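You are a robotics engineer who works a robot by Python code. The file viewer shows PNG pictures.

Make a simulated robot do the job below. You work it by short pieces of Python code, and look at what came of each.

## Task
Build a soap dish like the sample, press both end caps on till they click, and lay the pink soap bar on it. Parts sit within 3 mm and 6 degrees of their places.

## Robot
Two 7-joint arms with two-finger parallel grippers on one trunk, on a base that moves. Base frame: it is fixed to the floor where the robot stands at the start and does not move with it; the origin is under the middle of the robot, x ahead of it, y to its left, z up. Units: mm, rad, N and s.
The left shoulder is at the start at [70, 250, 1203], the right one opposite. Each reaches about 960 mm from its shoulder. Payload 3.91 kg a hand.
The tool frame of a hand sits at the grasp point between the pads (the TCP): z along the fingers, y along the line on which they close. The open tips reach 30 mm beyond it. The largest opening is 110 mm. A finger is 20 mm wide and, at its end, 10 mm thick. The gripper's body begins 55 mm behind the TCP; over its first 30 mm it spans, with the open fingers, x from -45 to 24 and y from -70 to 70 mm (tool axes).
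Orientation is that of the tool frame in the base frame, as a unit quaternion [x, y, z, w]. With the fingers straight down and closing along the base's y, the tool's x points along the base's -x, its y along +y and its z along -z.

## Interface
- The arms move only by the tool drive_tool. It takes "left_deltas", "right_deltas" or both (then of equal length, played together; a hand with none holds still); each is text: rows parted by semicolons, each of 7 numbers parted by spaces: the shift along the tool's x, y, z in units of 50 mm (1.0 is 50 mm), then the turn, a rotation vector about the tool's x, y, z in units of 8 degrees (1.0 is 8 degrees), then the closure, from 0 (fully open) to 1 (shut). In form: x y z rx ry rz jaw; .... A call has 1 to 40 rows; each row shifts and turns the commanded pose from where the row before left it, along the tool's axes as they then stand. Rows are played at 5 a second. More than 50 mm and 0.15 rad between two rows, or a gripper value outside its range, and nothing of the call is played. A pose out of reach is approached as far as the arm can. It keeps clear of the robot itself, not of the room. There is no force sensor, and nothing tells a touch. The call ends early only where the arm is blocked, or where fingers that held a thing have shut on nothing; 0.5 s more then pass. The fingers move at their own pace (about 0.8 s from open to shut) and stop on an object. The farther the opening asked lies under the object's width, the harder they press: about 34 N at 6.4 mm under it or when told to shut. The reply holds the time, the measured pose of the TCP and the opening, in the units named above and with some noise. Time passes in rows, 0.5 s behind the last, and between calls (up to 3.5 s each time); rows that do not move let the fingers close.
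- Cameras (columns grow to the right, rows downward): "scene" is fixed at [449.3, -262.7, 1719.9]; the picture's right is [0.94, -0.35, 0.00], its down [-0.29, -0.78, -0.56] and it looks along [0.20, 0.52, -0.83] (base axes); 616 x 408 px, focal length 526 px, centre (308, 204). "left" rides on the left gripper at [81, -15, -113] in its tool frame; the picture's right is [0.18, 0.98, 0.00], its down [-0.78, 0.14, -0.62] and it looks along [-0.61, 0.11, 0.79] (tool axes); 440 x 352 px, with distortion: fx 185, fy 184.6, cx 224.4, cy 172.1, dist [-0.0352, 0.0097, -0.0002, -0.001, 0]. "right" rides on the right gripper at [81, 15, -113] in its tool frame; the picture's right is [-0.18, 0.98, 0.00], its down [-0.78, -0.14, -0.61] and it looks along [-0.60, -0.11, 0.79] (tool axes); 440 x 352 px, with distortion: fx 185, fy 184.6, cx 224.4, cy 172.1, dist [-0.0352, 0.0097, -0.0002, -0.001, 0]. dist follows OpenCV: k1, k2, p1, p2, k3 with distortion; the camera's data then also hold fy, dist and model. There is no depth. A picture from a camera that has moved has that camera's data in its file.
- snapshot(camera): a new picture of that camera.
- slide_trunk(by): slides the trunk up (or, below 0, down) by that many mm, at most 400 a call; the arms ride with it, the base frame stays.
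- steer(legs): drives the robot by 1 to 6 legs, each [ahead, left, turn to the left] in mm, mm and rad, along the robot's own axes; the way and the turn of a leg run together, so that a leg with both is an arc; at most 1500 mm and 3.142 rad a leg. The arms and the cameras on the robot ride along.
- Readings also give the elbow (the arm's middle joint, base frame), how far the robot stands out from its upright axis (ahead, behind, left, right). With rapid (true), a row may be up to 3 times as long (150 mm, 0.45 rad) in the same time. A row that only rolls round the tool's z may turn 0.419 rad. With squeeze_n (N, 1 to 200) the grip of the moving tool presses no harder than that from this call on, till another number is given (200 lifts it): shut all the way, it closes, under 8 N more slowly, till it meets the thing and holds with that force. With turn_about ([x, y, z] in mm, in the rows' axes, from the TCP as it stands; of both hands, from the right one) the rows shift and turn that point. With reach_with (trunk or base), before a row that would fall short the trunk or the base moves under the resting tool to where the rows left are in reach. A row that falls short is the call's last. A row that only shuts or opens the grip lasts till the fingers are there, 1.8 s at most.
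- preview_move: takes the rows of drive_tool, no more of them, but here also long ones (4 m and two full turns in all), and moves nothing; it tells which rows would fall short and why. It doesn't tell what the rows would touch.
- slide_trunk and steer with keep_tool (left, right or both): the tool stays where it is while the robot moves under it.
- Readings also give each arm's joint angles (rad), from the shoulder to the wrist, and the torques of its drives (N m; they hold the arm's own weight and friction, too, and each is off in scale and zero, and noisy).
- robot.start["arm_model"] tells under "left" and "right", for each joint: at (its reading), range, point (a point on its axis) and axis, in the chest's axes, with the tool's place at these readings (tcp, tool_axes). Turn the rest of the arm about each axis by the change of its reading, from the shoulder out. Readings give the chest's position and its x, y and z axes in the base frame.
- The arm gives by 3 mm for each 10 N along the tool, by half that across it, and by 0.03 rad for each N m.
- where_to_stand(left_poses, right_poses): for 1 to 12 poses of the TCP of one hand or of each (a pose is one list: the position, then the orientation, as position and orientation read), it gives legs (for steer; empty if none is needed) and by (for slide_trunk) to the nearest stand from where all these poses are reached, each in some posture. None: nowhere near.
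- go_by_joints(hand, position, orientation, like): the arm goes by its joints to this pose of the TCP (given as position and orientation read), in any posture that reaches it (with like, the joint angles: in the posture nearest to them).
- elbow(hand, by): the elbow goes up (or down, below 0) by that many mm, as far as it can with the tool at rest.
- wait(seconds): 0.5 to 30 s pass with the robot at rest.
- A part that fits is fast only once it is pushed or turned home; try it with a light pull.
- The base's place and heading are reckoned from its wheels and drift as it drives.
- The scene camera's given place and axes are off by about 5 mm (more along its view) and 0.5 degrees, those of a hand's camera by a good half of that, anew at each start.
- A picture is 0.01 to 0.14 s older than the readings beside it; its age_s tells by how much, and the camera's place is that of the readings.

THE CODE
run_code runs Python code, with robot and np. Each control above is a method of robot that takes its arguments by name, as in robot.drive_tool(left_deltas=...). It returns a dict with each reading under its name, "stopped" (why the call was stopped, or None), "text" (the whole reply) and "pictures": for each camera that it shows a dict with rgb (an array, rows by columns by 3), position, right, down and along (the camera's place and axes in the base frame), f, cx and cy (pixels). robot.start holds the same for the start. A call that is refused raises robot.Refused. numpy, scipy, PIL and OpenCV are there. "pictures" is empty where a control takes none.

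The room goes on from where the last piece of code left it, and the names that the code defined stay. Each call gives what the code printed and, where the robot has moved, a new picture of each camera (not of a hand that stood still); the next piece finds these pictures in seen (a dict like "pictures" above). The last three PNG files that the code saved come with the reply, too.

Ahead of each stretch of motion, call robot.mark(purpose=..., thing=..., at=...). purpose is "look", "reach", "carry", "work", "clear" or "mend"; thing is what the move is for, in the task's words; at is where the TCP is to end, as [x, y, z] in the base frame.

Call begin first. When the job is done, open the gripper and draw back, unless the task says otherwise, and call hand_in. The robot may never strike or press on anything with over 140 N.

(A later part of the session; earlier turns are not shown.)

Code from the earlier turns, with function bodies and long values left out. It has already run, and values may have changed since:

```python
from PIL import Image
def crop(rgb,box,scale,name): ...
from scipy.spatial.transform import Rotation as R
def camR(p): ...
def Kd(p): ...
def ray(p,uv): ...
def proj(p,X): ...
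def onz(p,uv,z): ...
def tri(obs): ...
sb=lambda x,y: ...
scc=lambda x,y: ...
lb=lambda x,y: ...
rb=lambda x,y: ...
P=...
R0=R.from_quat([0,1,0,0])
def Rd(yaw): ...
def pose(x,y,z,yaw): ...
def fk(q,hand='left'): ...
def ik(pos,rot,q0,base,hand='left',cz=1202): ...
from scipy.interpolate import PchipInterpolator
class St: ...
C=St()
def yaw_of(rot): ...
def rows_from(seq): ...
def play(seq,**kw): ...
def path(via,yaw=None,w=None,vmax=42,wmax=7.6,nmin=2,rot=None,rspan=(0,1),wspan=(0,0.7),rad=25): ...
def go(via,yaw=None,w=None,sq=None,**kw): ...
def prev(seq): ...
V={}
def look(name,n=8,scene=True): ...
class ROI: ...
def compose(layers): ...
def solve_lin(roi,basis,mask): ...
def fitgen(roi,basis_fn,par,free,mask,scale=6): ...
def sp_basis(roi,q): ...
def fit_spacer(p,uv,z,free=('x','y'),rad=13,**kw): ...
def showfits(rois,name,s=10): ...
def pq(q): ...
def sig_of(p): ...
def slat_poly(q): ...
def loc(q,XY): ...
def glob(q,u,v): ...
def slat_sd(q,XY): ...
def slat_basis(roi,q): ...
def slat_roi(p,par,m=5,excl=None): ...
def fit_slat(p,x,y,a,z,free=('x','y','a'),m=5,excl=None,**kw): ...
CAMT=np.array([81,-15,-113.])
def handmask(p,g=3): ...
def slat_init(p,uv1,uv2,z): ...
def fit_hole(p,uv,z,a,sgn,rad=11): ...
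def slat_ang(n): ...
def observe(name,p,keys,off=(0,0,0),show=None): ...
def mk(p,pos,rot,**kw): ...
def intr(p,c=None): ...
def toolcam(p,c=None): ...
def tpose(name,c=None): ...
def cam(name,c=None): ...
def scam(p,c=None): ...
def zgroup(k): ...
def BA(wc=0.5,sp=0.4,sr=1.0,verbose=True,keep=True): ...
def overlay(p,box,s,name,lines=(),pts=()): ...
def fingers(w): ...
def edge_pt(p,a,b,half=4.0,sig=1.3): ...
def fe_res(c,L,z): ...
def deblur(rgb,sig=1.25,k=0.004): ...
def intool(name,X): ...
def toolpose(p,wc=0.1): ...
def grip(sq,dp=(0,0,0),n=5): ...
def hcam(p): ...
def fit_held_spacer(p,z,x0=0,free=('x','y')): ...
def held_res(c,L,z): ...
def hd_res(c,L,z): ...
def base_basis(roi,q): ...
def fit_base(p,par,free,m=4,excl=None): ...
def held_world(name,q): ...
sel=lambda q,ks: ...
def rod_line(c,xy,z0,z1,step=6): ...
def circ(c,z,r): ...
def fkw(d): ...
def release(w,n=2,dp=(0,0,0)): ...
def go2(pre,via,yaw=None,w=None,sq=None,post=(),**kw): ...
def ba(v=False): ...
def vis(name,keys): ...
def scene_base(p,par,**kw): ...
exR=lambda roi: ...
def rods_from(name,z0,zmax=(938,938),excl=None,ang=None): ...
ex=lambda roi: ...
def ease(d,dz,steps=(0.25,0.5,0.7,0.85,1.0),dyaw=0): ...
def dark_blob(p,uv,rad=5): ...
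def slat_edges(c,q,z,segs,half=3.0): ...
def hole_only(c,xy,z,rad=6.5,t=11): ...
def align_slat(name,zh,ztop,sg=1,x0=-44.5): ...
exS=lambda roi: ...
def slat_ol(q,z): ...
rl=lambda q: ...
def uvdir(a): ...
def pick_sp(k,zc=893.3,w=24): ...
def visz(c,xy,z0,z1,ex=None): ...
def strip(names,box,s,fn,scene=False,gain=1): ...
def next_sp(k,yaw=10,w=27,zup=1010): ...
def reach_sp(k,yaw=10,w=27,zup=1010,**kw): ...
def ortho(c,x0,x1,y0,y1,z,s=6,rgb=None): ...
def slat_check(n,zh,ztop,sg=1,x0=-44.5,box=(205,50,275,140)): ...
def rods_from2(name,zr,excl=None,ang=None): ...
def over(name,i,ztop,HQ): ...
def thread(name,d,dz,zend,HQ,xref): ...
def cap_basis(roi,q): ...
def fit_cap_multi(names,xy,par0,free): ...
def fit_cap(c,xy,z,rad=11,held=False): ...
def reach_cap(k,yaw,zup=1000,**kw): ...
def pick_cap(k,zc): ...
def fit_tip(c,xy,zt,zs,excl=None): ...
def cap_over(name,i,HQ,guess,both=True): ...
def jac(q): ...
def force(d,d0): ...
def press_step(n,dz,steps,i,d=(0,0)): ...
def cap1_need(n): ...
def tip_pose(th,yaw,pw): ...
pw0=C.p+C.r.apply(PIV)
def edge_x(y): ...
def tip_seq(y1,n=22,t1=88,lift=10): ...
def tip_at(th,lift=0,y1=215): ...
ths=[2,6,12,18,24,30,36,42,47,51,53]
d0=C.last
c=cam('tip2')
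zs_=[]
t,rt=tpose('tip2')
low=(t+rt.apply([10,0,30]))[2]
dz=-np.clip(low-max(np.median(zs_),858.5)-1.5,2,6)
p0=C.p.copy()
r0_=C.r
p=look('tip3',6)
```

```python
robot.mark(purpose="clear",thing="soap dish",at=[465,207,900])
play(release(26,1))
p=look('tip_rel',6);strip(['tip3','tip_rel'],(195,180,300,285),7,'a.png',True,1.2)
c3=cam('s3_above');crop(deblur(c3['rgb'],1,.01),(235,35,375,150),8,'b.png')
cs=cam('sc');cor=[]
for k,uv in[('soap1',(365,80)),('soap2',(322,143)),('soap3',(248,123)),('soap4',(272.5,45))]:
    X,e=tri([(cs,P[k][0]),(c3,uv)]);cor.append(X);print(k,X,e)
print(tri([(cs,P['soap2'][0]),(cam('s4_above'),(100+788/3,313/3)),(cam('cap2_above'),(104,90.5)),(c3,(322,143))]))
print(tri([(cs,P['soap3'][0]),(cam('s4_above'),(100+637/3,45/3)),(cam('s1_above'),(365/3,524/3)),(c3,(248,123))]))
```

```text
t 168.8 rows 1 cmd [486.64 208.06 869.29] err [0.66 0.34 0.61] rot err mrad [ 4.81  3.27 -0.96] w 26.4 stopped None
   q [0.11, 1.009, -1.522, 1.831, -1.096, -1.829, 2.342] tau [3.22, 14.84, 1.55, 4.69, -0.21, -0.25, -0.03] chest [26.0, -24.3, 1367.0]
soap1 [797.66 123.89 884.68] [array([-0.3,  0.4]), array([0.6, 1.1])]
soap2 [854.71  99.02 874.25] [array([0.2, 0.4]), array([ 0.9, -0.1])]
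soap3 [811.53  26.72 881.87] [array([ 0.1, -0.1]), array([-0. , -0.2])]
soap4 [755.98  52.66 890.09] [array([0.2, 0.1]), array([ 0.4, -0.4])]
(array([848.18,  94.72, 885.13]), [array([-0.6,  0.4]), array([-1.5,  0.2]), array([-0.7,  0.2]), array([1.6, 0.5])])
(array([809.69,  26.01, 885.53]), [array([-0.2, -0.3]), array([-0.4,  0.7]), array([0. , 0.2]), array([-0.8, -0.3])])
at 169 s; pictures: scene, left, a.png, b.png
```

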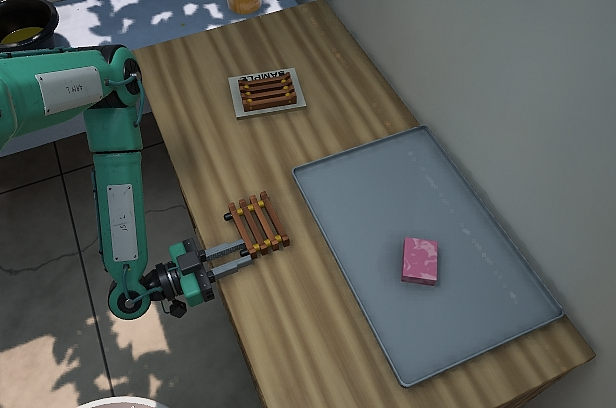

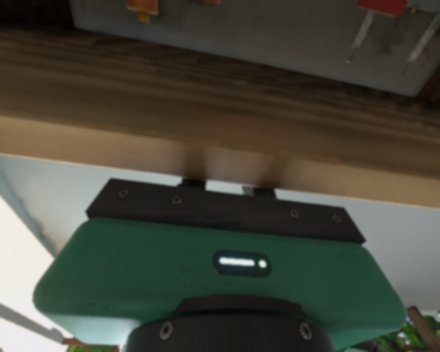

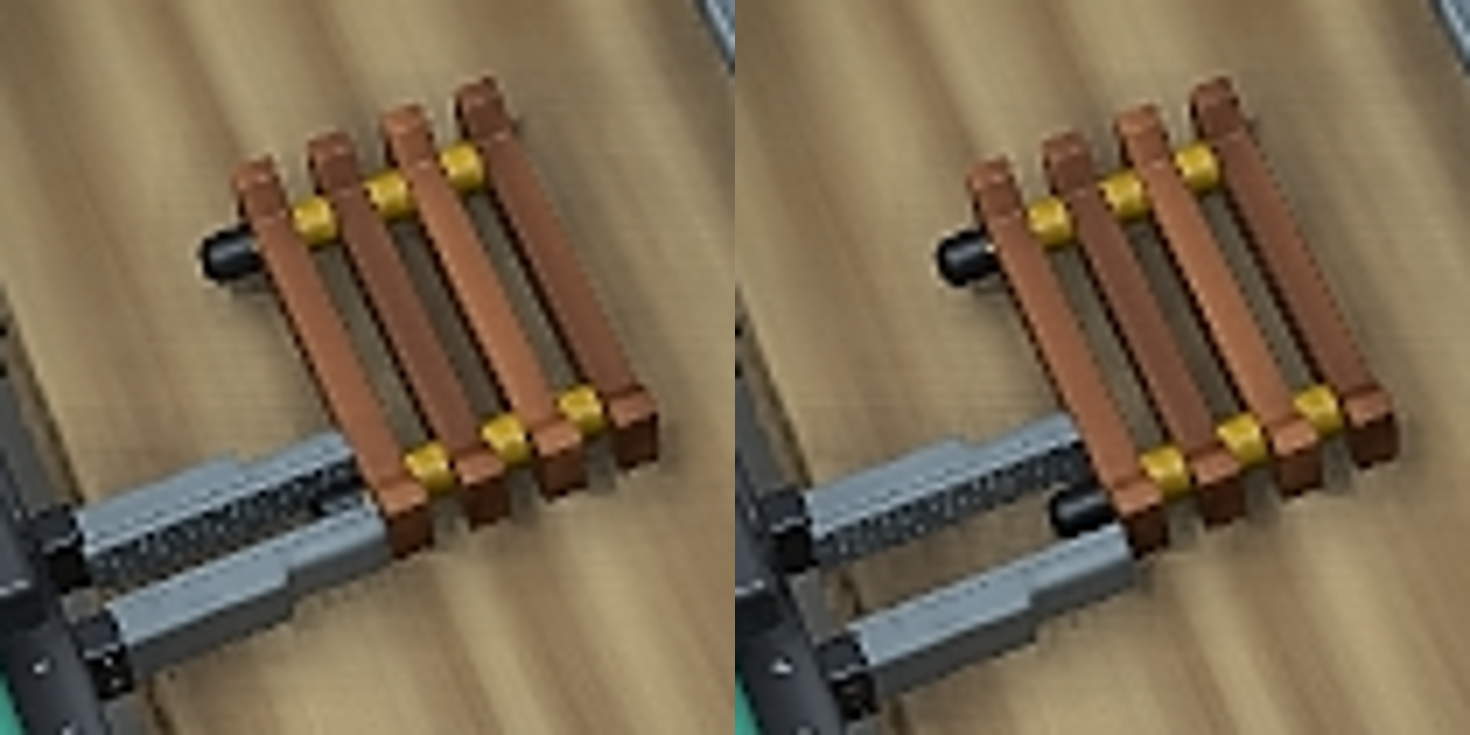

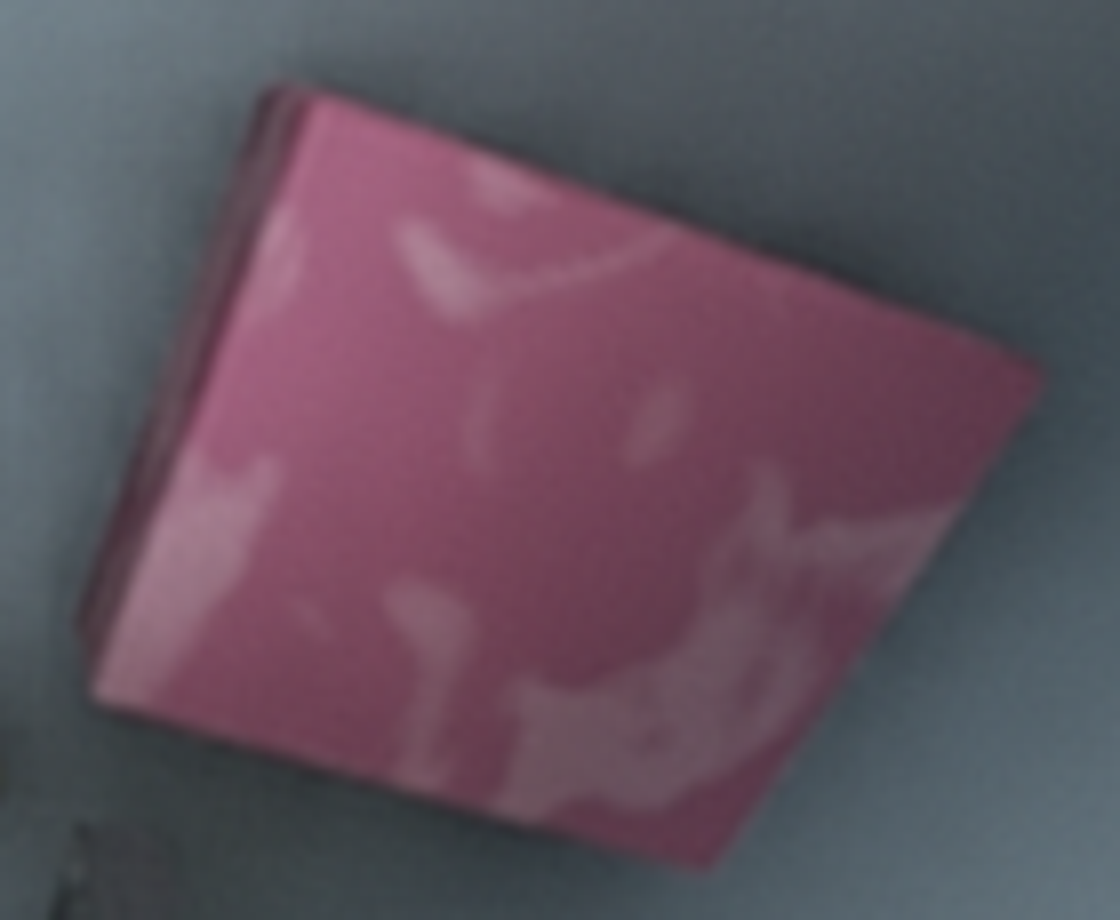

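```python
cor=np.array([onz(c3,(235+x/8,35+y/8),886.3) for x,y in[(1051,370),(712,876),(88,697),(316,90)]])
sc_=cor.mean(0);dl=(cor[0]+cor[1]-cor[2]-cor[3])/2;dw=(cor[1]+cor[2]-cor[0]-cor[3])/2;ys=np.degrees(np.arctan2(dl[1],dl[0]));print(cor,sc_,np.linalg.norm(dl),np.linalg.norm(dw),ys)
p0=C.p.copy();r0_=C.r;th0=88.8
Rt=lambda th,yaw:R.from_euler('z',yaw,degrees=True)*R.from_euler('y',-th,degrees=True)*R0
print((Rt(th0,3.7)*r0_.inv()).as_rotvec()*1000)
N=24
kn=np.array([0,1,2,3,5,8,12,16,20,22,24])
key=np.array([[*p0,th0,3.7,26],[*(p0+[-5,-.3,2]),th0-.5,3.7,26],[*(p0+[-14,-1,10]),86,3.7,26],[*(p0+[-19,-1.2,28]),81,3.7,26],[472,205,942,67,5,35],[525,195,995,46,12,60],[645,155,1010,20,29,78],[760,95,990,3,49,78],[801,75,955,0,ys,78],[sc_[0]+1,sc_[1],942,0,ys,78],[sc_[0]+1,sc_[1],935,0,ys,78]])
K_=PchipInterpolator(kn[:-1],key[:-1])(np.arange(1,23))
sq=[(k[:3],Rt(k[3],k[4]),k[5]) for k in K_]
pp,rr=p0,r0_
for a,b,w in sq:
    print(a,'step %.0f %.1f'%(np.linalg.norm(a-pp),np.degrees((b*rr.inv()).magnitude())),'tip',a+b.apply([10,0,32]),'cam',a+b.apply(CAMT),'body',a+b.apply([24,0,-55]));pp,rr=a,b
pv=robot.preview_move(left_deltas=rows_from(sq))['text'];print(pv)
```

```text
[[797.36 123.47 886.3 ]
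 [848.66  94.64 886.3 ]
 [808.6   25.   886.3 ]
 [757.58  54.47 886.3 ]] [803.05  74.4  886.3 ] 79.99066735665984 58.88319014983702 60.06643836386985
[ 0. -0.  0.]
[481.64 207.76 871.29] step 5 0.5 tip [513.26 209.8  860.35] cam [367.49 185.34 793.68] body [426.07 204.16 848.94]
[472.64 207.06 879.29] step 12 2.3 tip [503.8  209.07 867.09] cam [355.48 184.45 806.37] body [416.22 203.41 859.19]
[467.64 206.86 897.29] step 19 5.0 tip [497.62 208.79 882.41] cam [344.59 183.87 834.97] body [409.68 203.11 882.19]
[468.9 206.2 919.6] step 22 6.7 tip [496.93 208.21 901.32] cam [339.62 181.88 872.16] body [409.61 201.95 911.36]
[472. 205. 942.] step 23 7.4 tip [497.45 207.23 920.29] cam [338.16 178.23 911.59] body [412.22 199.77 941.4 ]
[482.5  202.87 963.16] step 24 7.2 tip [505.04 205.47 938.48] cam [346.76 172.09 949.65] body [423.27 196.03 969.93]
[502.32 199.45 982.84] step 28 7.5 tip [521.56 202.53 955.56] cam [367.44 162.7  986.42] body [444.71 190.24 996.89]
[525. 195. 995.] step 26 7.5 tip [540.72 198.34 965.58] cam [ 393.57  151.73 1015.23] body [ 469.99  183.31 1015.94]
[ 550.6   188.25 1000.93] step 27 7.7 tip [562.57 191.57 969.8 ] cam [ 425.33  138.03 1037.54] body [ 499.22  174.04 1028.48]
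[ 581.3   178.56 1005.69] step 33 8.1 tip [589.39 181.45 973.28] cam [ 465.13  121.06 1058.16] body [ 534.59  161.84 1039.45]
[ 613.85  167.08 1008.85] step 35 8.0 tip [618.28 169.09 975.68] cam [ 508.87  103.19 1075.58] body [ 572.42  148.36 1048.01]
[ 645.  155. 1010.] step 33 7.4 tip [646.35 155.75 976.51] cam [ 551.9    86.24 1088.48] body [ 608.82  134.95 1053.47]
[ 676.65  140.28 1008.07] step 35 7.3 tip [675.36 139.41 974.58] cam [ 596.38   67.95 1096.83] body [ 645.86  119.48 1055.18]
[ 709.62  122.75 1003.18] step 38 7.5 tip [706.12 119.86 969.96] cam [ 643.06   48.4  1101.15] body [ 684.32  101.87 1053.43]
[739.04 106.34 996.7 ] step 34 6.7 tip [734.11 101.46 963.9 ] cam [ 684.74   31.44 1101.56] body [ 718.38   85.88 1049.2 ]
[760.  95. 990.] step 25 4.9 tip [754.55  88.73 957.52] cam [ 714.37   19.65 1098.61] body [ 742.39   74.74 1043.67]
[774.45  87.75 982.33] step 18 3.9 tip [769.01  80.61 950.03] cam [ 735.19   11.39 1092.71] body [ 758.87   67.28 1036.54]
[786.83  81.51 972.99] step 17 3.7 tip [781.55  73.59 940.84] cam [ 753.45    4.38 1084.76] body [ 773.06   60.85 1027.62]
[796.05  77.01 963.4 ] step 14 2.8 tip [790.96  68.55 931.36] cam [ 766.96   -0.54 1076.08] body [ 783.58   56.25 1018.31]
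[801.  75. 955.] step 10 1.1 tip [796.01  66.33 923.  ] cam [ 773.58   -2.68 1068.  ] body [ 789.02   54.2  1010.  ]
[803.14  74.57 948.1 ] step 7 0.0 tip [798.15  65.9  916.1 ] cam [ 775.72   -3.11 1061.1 ] body [ 791.16   53.77 1003.1 ]
[804.05  74.4  942.  ] step 6 0.0 tip [799.06  65.73 910.  ] cam [ 776.63   -3.28 1055.  ] body [792.07  53.6  997.  ]
every row is in reach
at 170 s; pictures: scene
```

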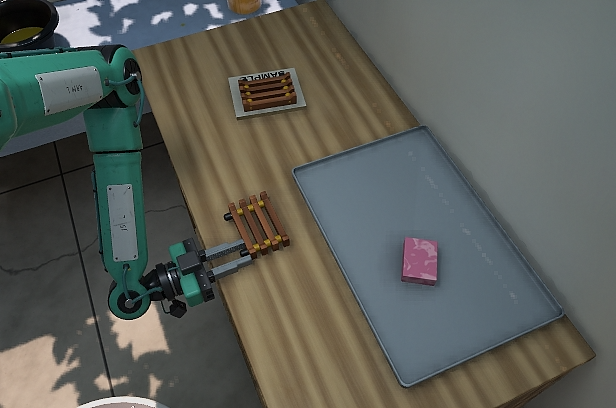

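```python
robot.mark(purpose="reach",thing="pink soap bar",at=[803,74,902])
play(sq);C.yaw=ys
p=look('soap_above',8)
c=cam('soap_above');overlay(dict(c,rgb=deblur(p['rgb'],1,.01)),(140,70,320,200),6,'b.png',[np.r_[cor,cor[:1]]])
print(intool('soap_above',sc_))
s_=scam(p['scene'])
im=ortho(s_,480,630,170,340,876.3,7,p['scene']['rgb']*1.2);Image.fromarray(im).save('a.png')
```

```text
t 174.8 rows 22 cmd [804.05  74.4  942.  ] err [ 1.05 -0.4   0.8 ] rot err mrad [ 6.2   1.27 -2.87] w 76.1 stopped None
   q [0.833, 0.803, -0.915, 1.223, 1.084, -1.477, 1.798] tau [19.96, 10.83, 7.41, 2.4, 0.16, 0.06, -0.12] chest [26.9, -26.1, 1367.2]
[ 0.93  1.93 56.44]
at 175 s; pictures: scene, left, b.png, a.png
```

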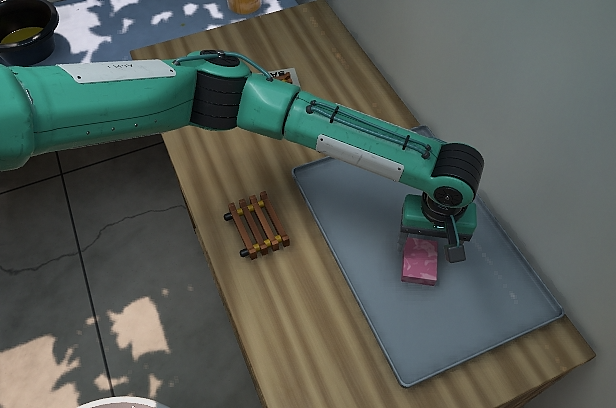

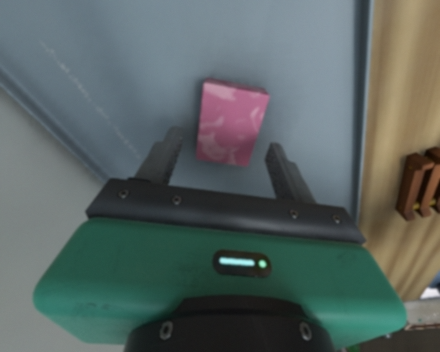

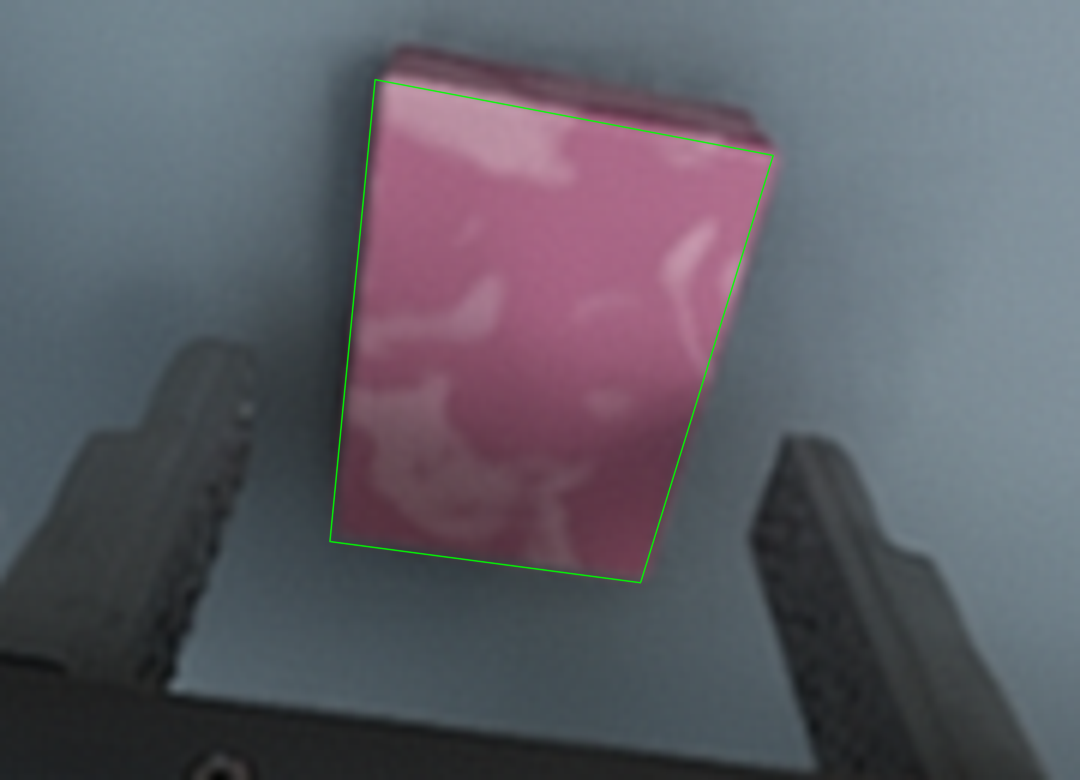

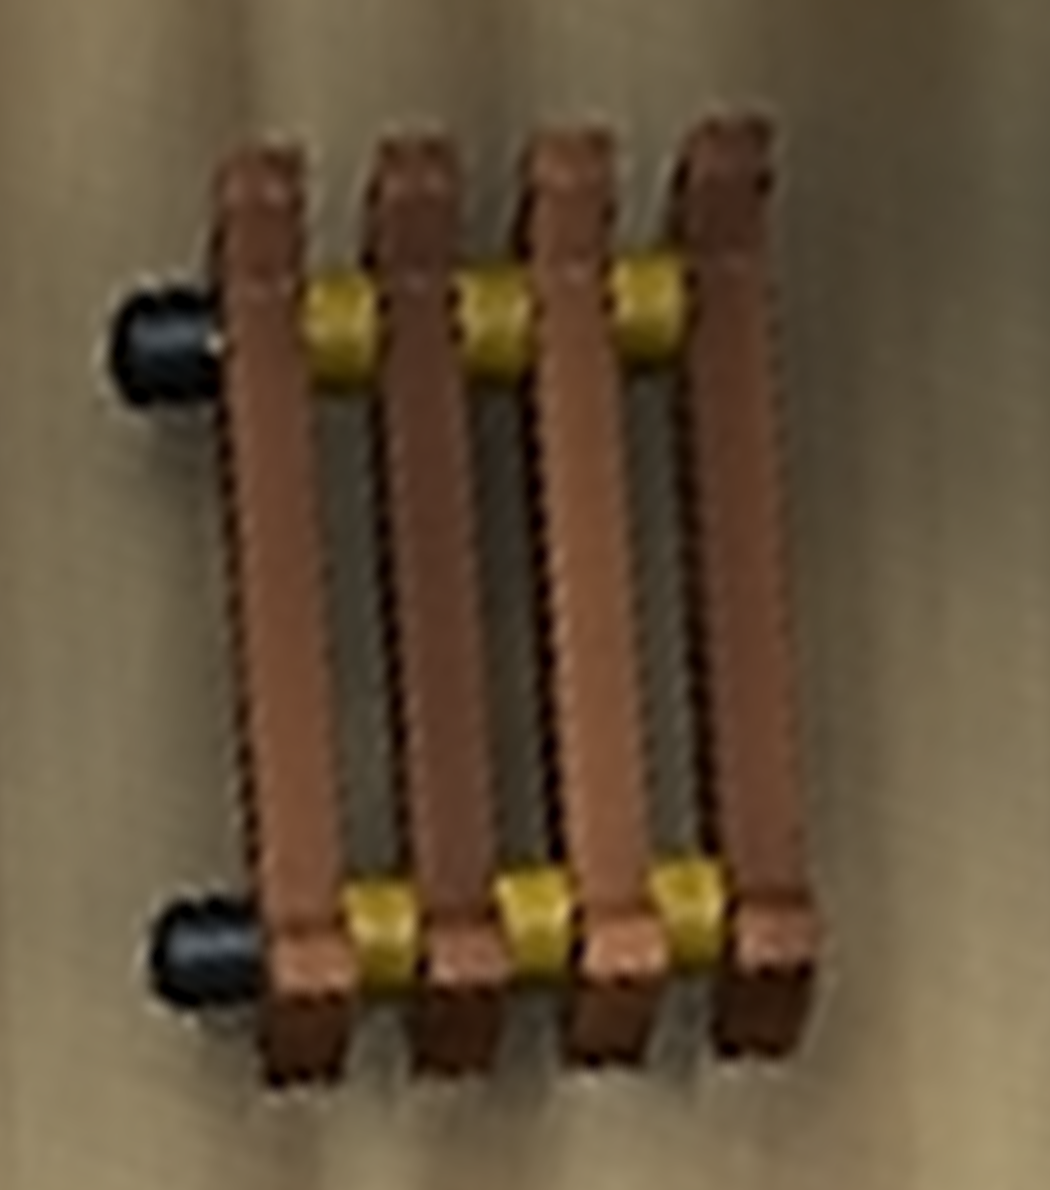

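```python
ims=[]
for n in('s2_over','cap2_over','s5_in','cap1_over'):
    ims.append(ortho(cam(n),600,760,530,670,886,4,deblur(V[n]['rgb'],1,.01)*1.3))
Image.fromarray(np.concatenate([np.concatenate(ims[:2],1),np.concatenate(ims[2:],1)],0)).save('a.png')
crop(deblur(V['tip1']['rgb'],1,.01)*1.3,(325,135,440,190),10,'b.png')
crop(deblur(V['cap2_over']['rgb'],1,.01)*1.3,(315,168,405,232),12,'c.png')
```

```text
at 175 s; pictures: a.png, b.png, c.png
```

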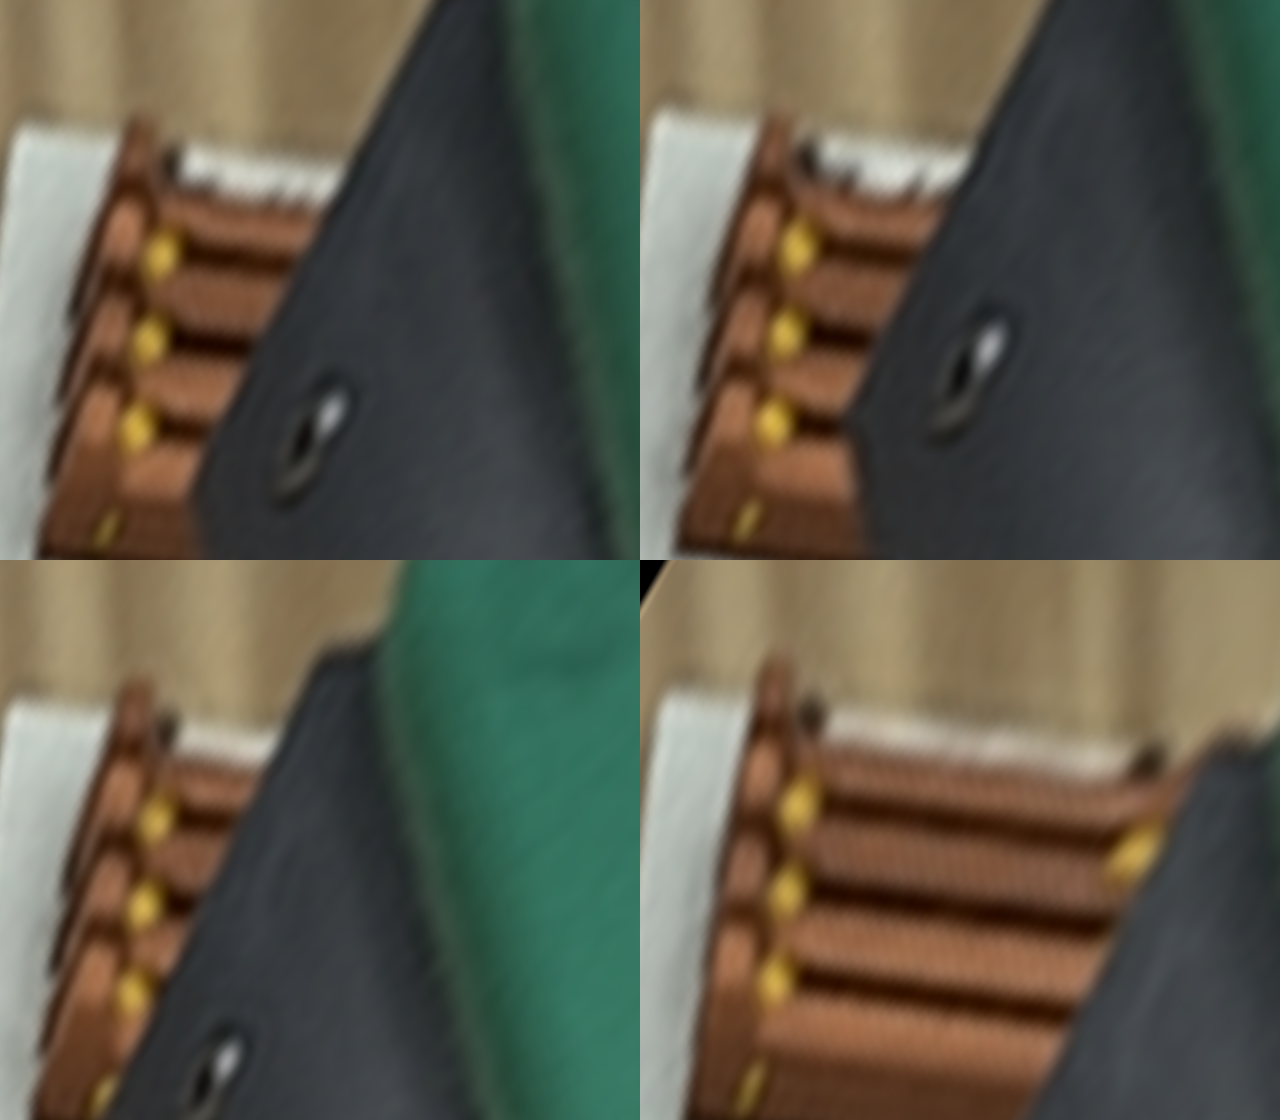

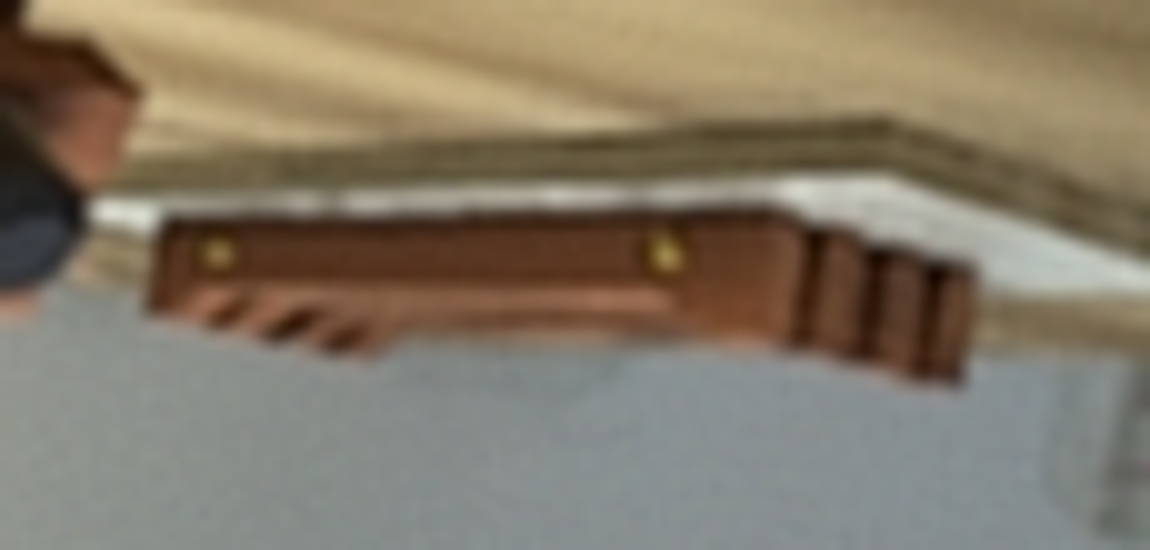

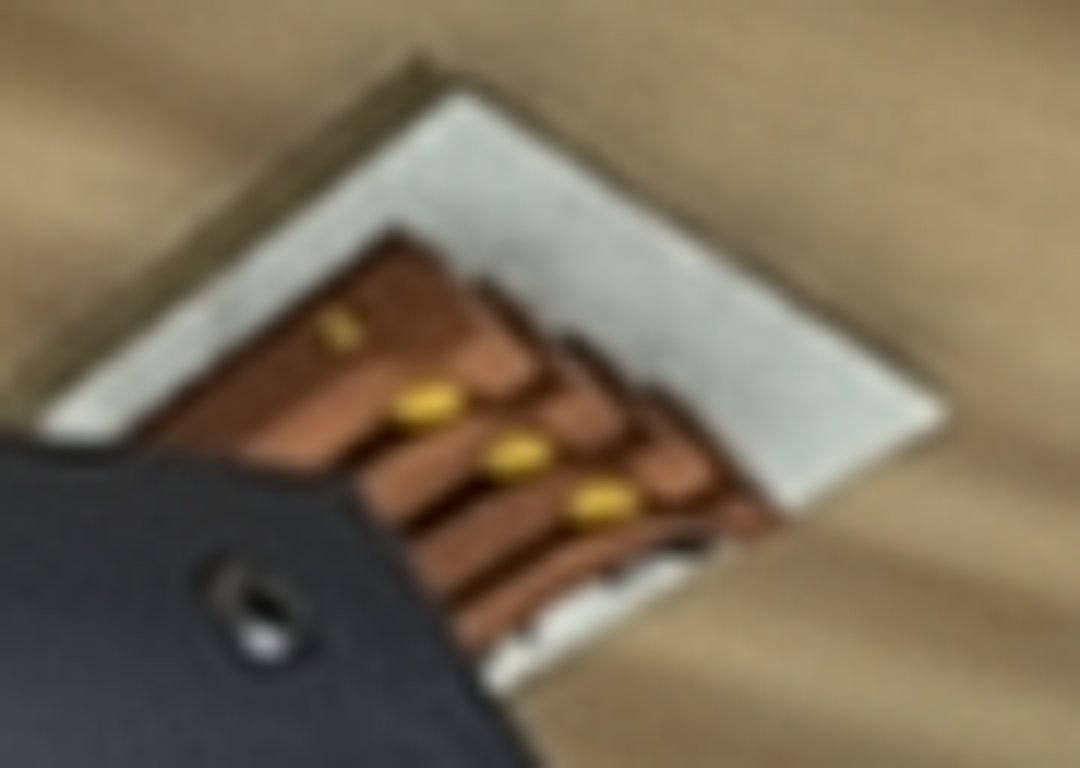

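```python
d=(sc_-tpose('soap_above')[0])[:2]
go([(C.p[0]+d[0]-0.3,C.p[1]+d[1],902)],vmax=16,w=72,nmin=3)
grip(20)
p=look('soap_grip',8,scene=False);zg=tpose('soap_grip')[0][2]
assert 55<C.last['left_gripper_width']<62
robot.mark(purpose="carry",thing="pink soap bar",at=[554,255.5,916])
kw=dict(yaw=93.85,vmax=36,rad=30,rspan=(0.1,0.9));via=[(C.p[0],C.p[1],970),(554.5,255.5,980),(554.5,255.5,938)]
pv=robot.preview_move(left_deltas=rows_from(path(via,**kw)))['text'];print(pv)
assert 'every row is in reach' in pv
go(via,**kw)
p=look('soap_over',10)
strip(['soap_grip','soap_over'],(160,45,320,205),5,'b.png',gain=1.2)
crop(p['scene']['rgb'],(205,160,315,275),9,'a.png')
```

```text
t 176.0 rows 4 cmd [801.54  74.88 902.  ] err [ 0.16 -0.78  1.3 ] rot err mrad [ 5.46 -1.46 -3.87] w 73.6 stopped None
   q [0.801, 0.775, -0.946, 1.164, 1.073, -1.395, 1.782] tau [19.76, 11.12, 7.38, 3.42, 0.12, 0.01, -0.1] chest [26.8, -26.2, 1367.6]
t 177.2 rows 1 cmd [801.54  74.88 902.  ] err [ 0.76 -1.38  1.7 ] rot err mrad [ 4.46  0.27 -3.87] w 59.5 stopped None
   q [0.801, 0.775, -0.946, 1.166, 1.073, -1.396, 1.782] tau [19.62, 10.96, 6.73, 2.28, 0.33, -0.28, -0.08] chest [26.9, -26.3, 1367.6]
every row is in reach
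t 180.7 rows 16 cmd [554.5 255.5 938. ] err [ 1.7  0.  -0.4] rot err mrad [2.83 0.09 0.67] w 59.5 stopped None
   q [0.202, 1.541, -0.902, 2.046, 1.171, -0.976, 2.728] tau [6.51, 20.57, 7.12, 1.3, 0.11, 0.0, -0.06] chest [26.6, -24.5, 1368.4]
at 181 s; pictures: scene, left, b.png, a.png
```

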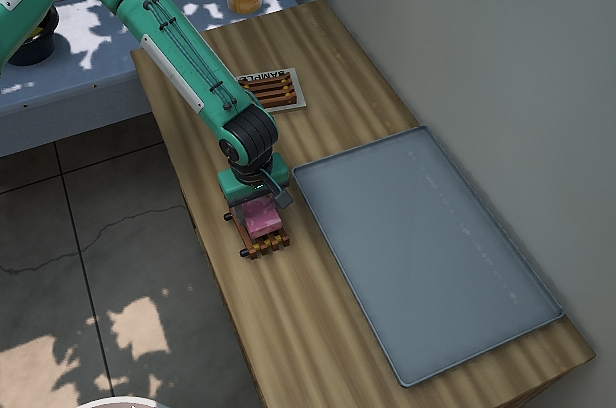

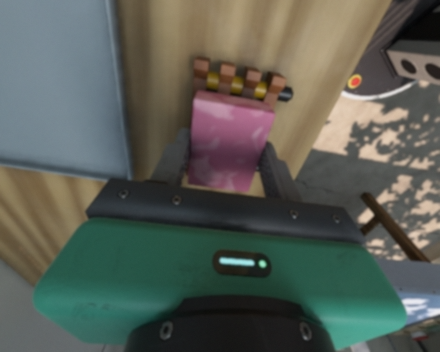

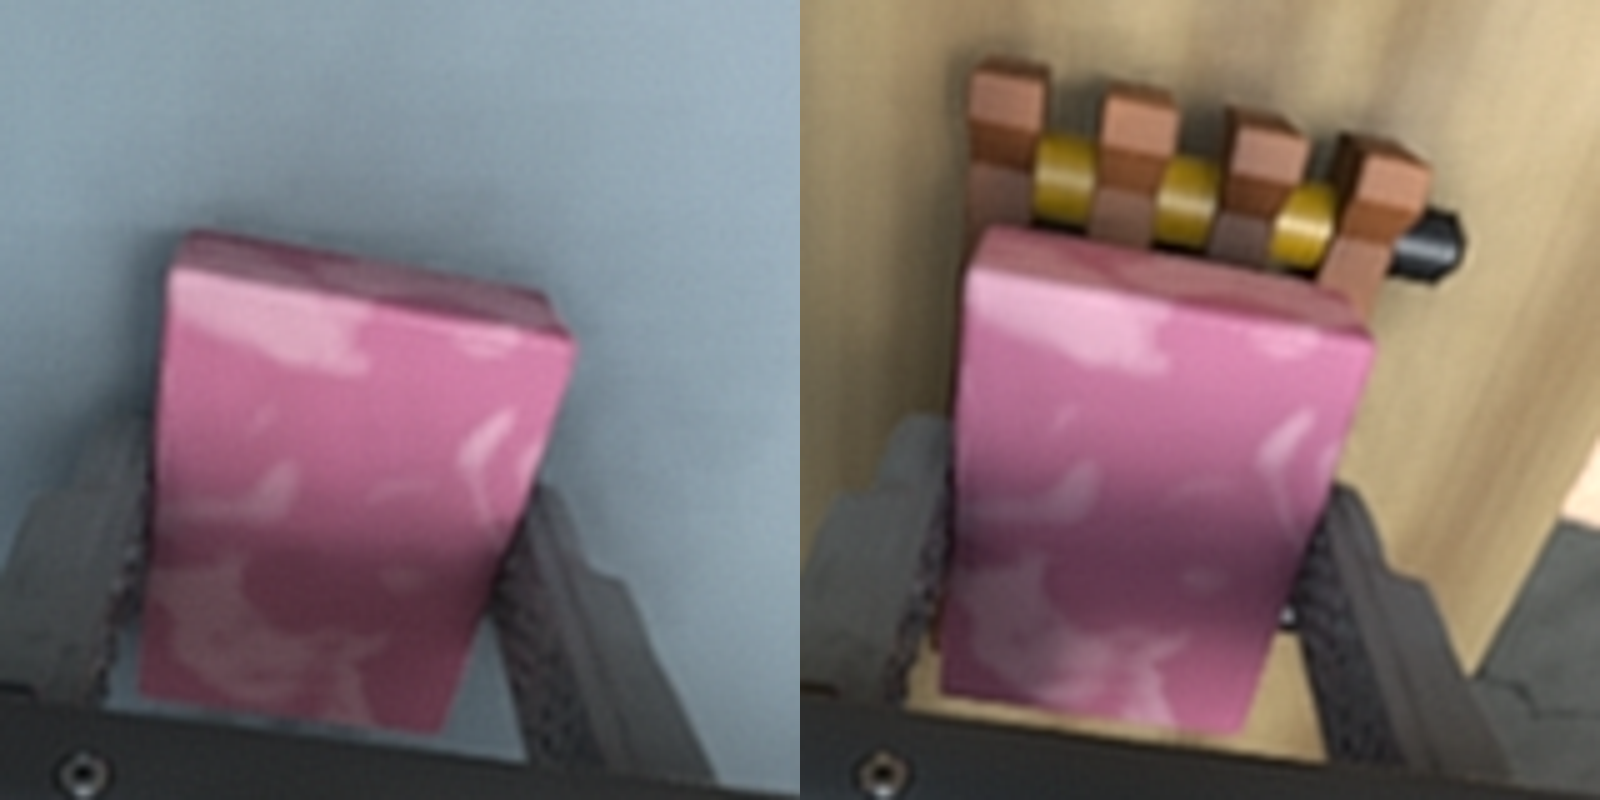

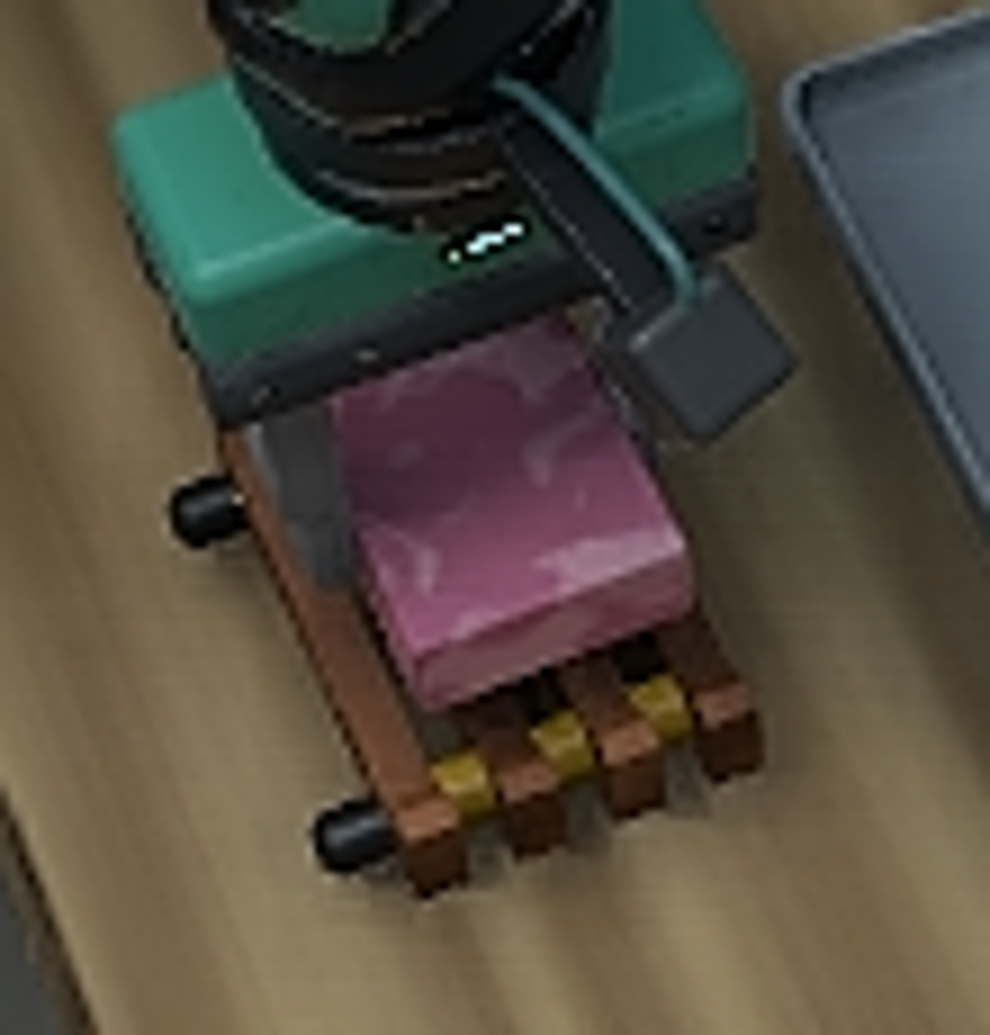

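```python
c=cam('soap_over');f2=lambda x,y:(160+(x-800)/5,45+y/5)
t,rt=tpose('soap_over');ztop=886.3+t[2]-zg
sp=np.array([onz(c,f2(*u),ztop) for u in[(968,267),(1376,342),(1243,735),(941,693)]]);print('soap',sp,sp.mean(0))
hn=np.array([onz(c,f2(*u),884.3) for u in[(973,72),(1433,167)]]);print('horn ends',hn,np.linalg.norm(hn[0]-hn[1]),np.degrees(np.arctan2(*(hn[0]-hn[1])[1::-1])))
ft=np.array([onz(c,f2(*u),876.3) for u in[(972,163),(1394,243)]]);print('horn feet',ft)
eu,ev=uvdir(3.85);dc1=hn.mean(0)[:2]+59.6*ev;dc2=ft.mean(0)[:2]+44*ev;print(dc1,dc2,'need',(dc1+dc2)/2-sp.mean(0)[:2],'z',876.3+zg-862.6)
print('soap yaw',np.degrees(np.arctan2(*(sp[0]-sp[1])[1::-1])))
Image.fromarray(ortho(c,490,605,185,235,868,10,deblur(p['rgb'],1,.01)*1.5)).save('c.png')
```

```text
soap [[588.32 219.27 920.16]
 [529.63 215.28 920.16]
 [523.14 294.5  920.16]
 [581.89 297.96 920.16]] [555.75 256.75 920.16]
horn ends [[595.1  200.72 884.3 ]
 [519.38 195.54 884.3 ]] 75.89743429749494 3.9206783255507203
horn feet [[594.06 215.45 876.3 ]
 [517.99 209.83 876.3 ]]
[553.24 257.6 ] [553.07 256.54] need [-2.59  0.32] z 917.6159459915247
soap yaw 3.883506204386549
at 181 s; pictures: c.png
```

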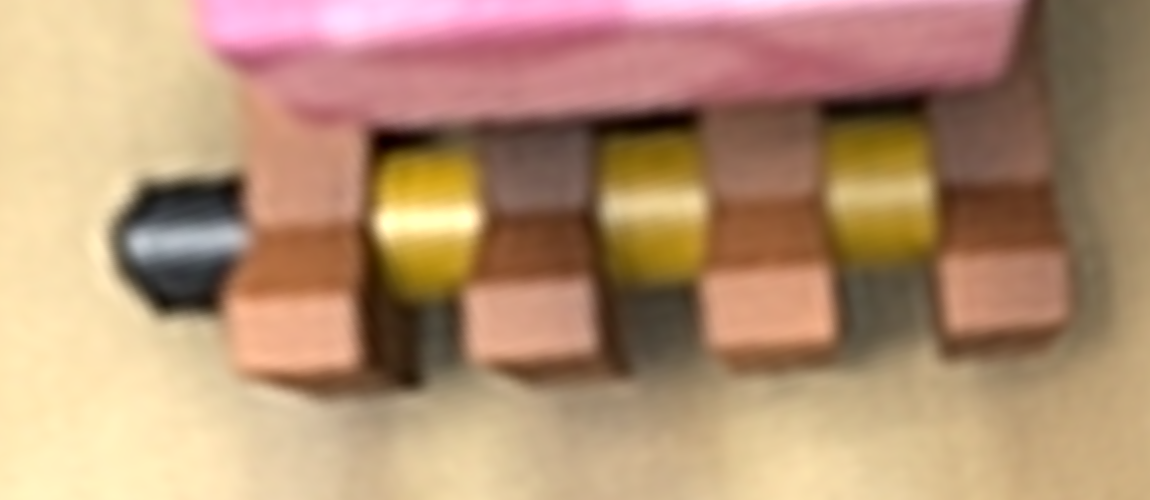

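```python
robot.mark(purpose="carry",thing="pink soap bar",at=[552.3,255.8,917.0])
d_before=C.last
go([(552.3,255.8,927),(552.3,255.8,917)],vmax=8)
print(C.last['left_position'],C.last['left_gripper_width'],C.last['stopped'],force(C.last,d_before))
p=look('soap_down')
from PIL import Image
Image.fromarray(np.clip(p['rgb'],0,255).astype(np.uint8)).resize((1320,1056),Image.LANCZOS).save('sd.png')
```

```text
t 181.8 rows 4 cmd [552.3 255.8 917. ] err [1.1 0.3 1. ] rot err mrad [-0.   -0.    0.67] w 59.5 stopped None
   q [0.185, 1.508, -0.916, 2.016, 1.134, -0.958, 2.733] tau [7.19, 20.69, 6.96, 2.42, 0.14, -0.07, -0.1] chest [26.7, -24.5, 1368.4]
[553.4, 256.1, 918.0] 59.5 None [ 1.18  1.29 -2.94]
at 182 s; pictures: scene, left, sd.png
```

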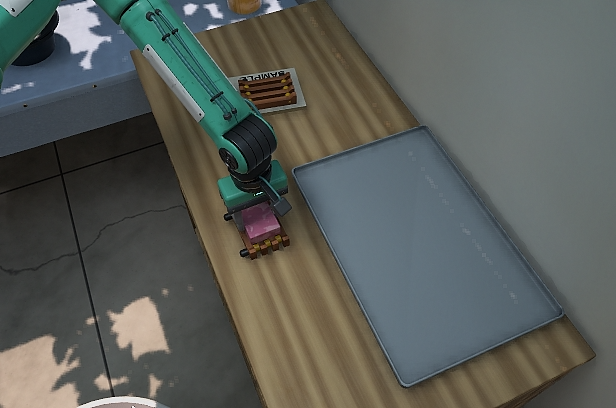

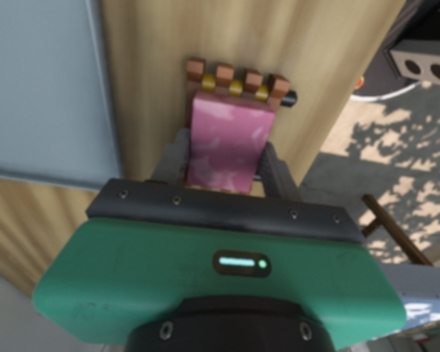

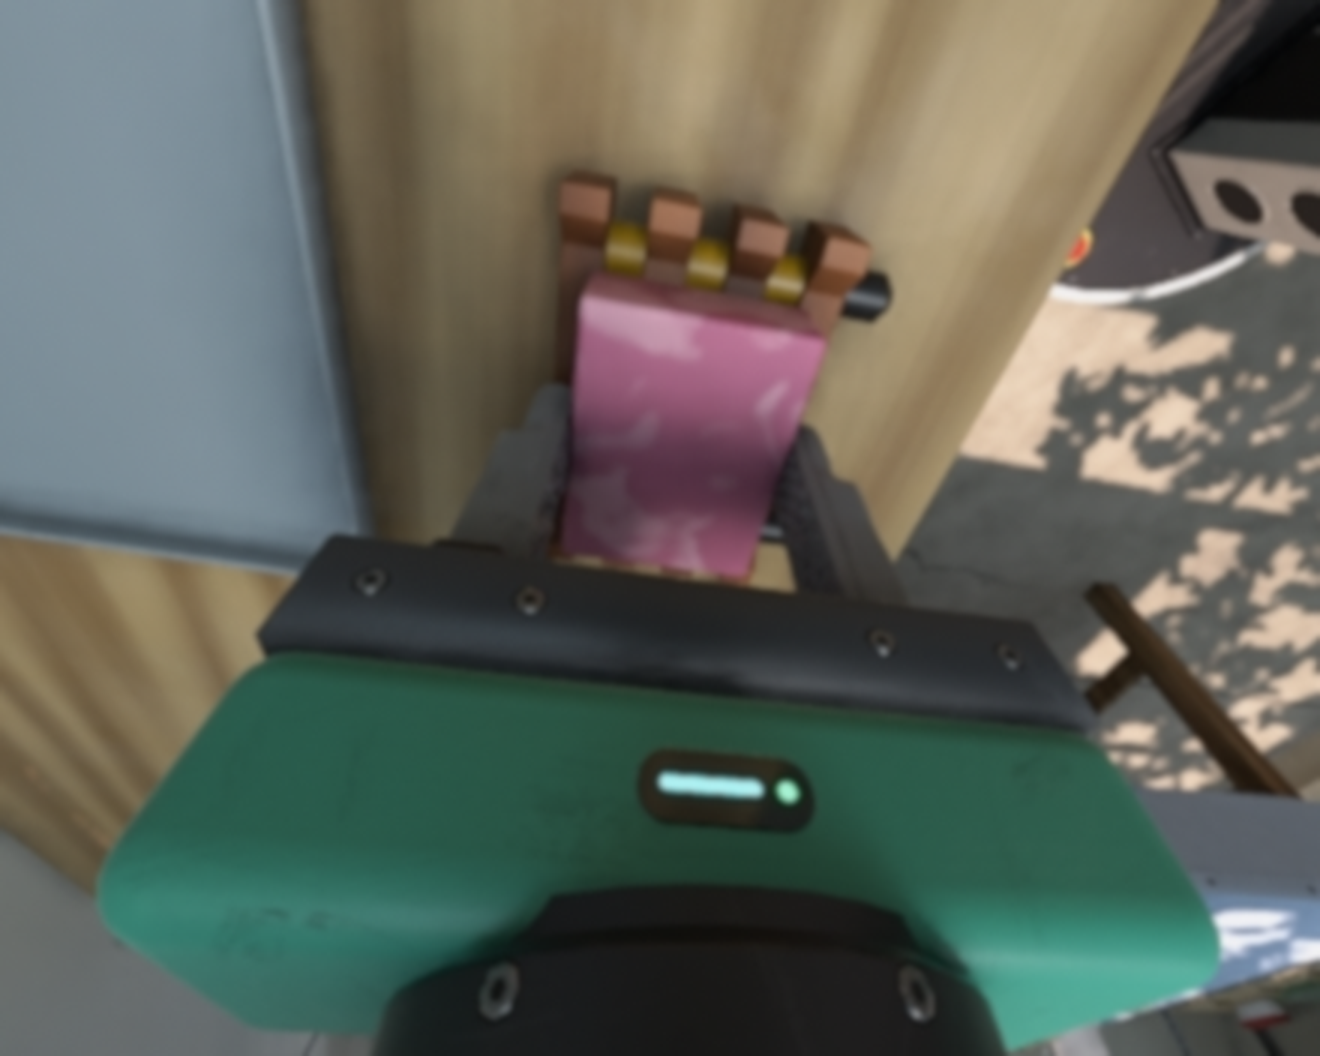

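```python
robot.mark(purpose="clear",thing="pink soap bar",at=[552.3,290.0,1060.0])
play(release(78,1))
go([(552.3,255.8,985),(552.3,290,1060)],w=110)
p=look('final')
Image.fromarray(np.clip(p['rgb'],0,255).astype(np.uint8)).resize((1320,1056),Image.LANCZOS).save('f1.png')
s=p['scene']; rgb=s['rgb'] if isinstance(s,dict) else s
im=Image.fromarray(np.clip(rgb,0,255).astype(np.uint8))
im.crop((195,175,325,285)).resize((1170,990),Image.LANCZOS).save('f2.png')
```

```text
t 182.4 rows 1 cmd [552.3 255.8 917. ] err [ 1.1 -0.1  0.8] rot err mrad [1.37 1.46 0.67] w 77.4 stopped None
   q [0.185, 1.506, -0.916, 2.014, 1.136, -0.96, 2.731] tau [7.47, 20.54, 6.53, 1.77, 0.28, 0.0, -0.15] chest [26.6, -24.7, 1368.4]
t 184.1 rows 6 cmd [ 552.3  290.  1060. ] err [0.2 0.  3.4] rot err mrad [-3.02  5.56  0.67] w 108.6 stopped None
   q [0.33, 1.868, -0.899, 2.189, 1.492, -0.96, 2.573] tau [4.84, 19.46, 6.3, -1.3, 0.15, -0.1, -0.08] chest [26.6, -24.6, 1368.3]
at 184 s; pictures: scene, left, f1.png, f2.png
```

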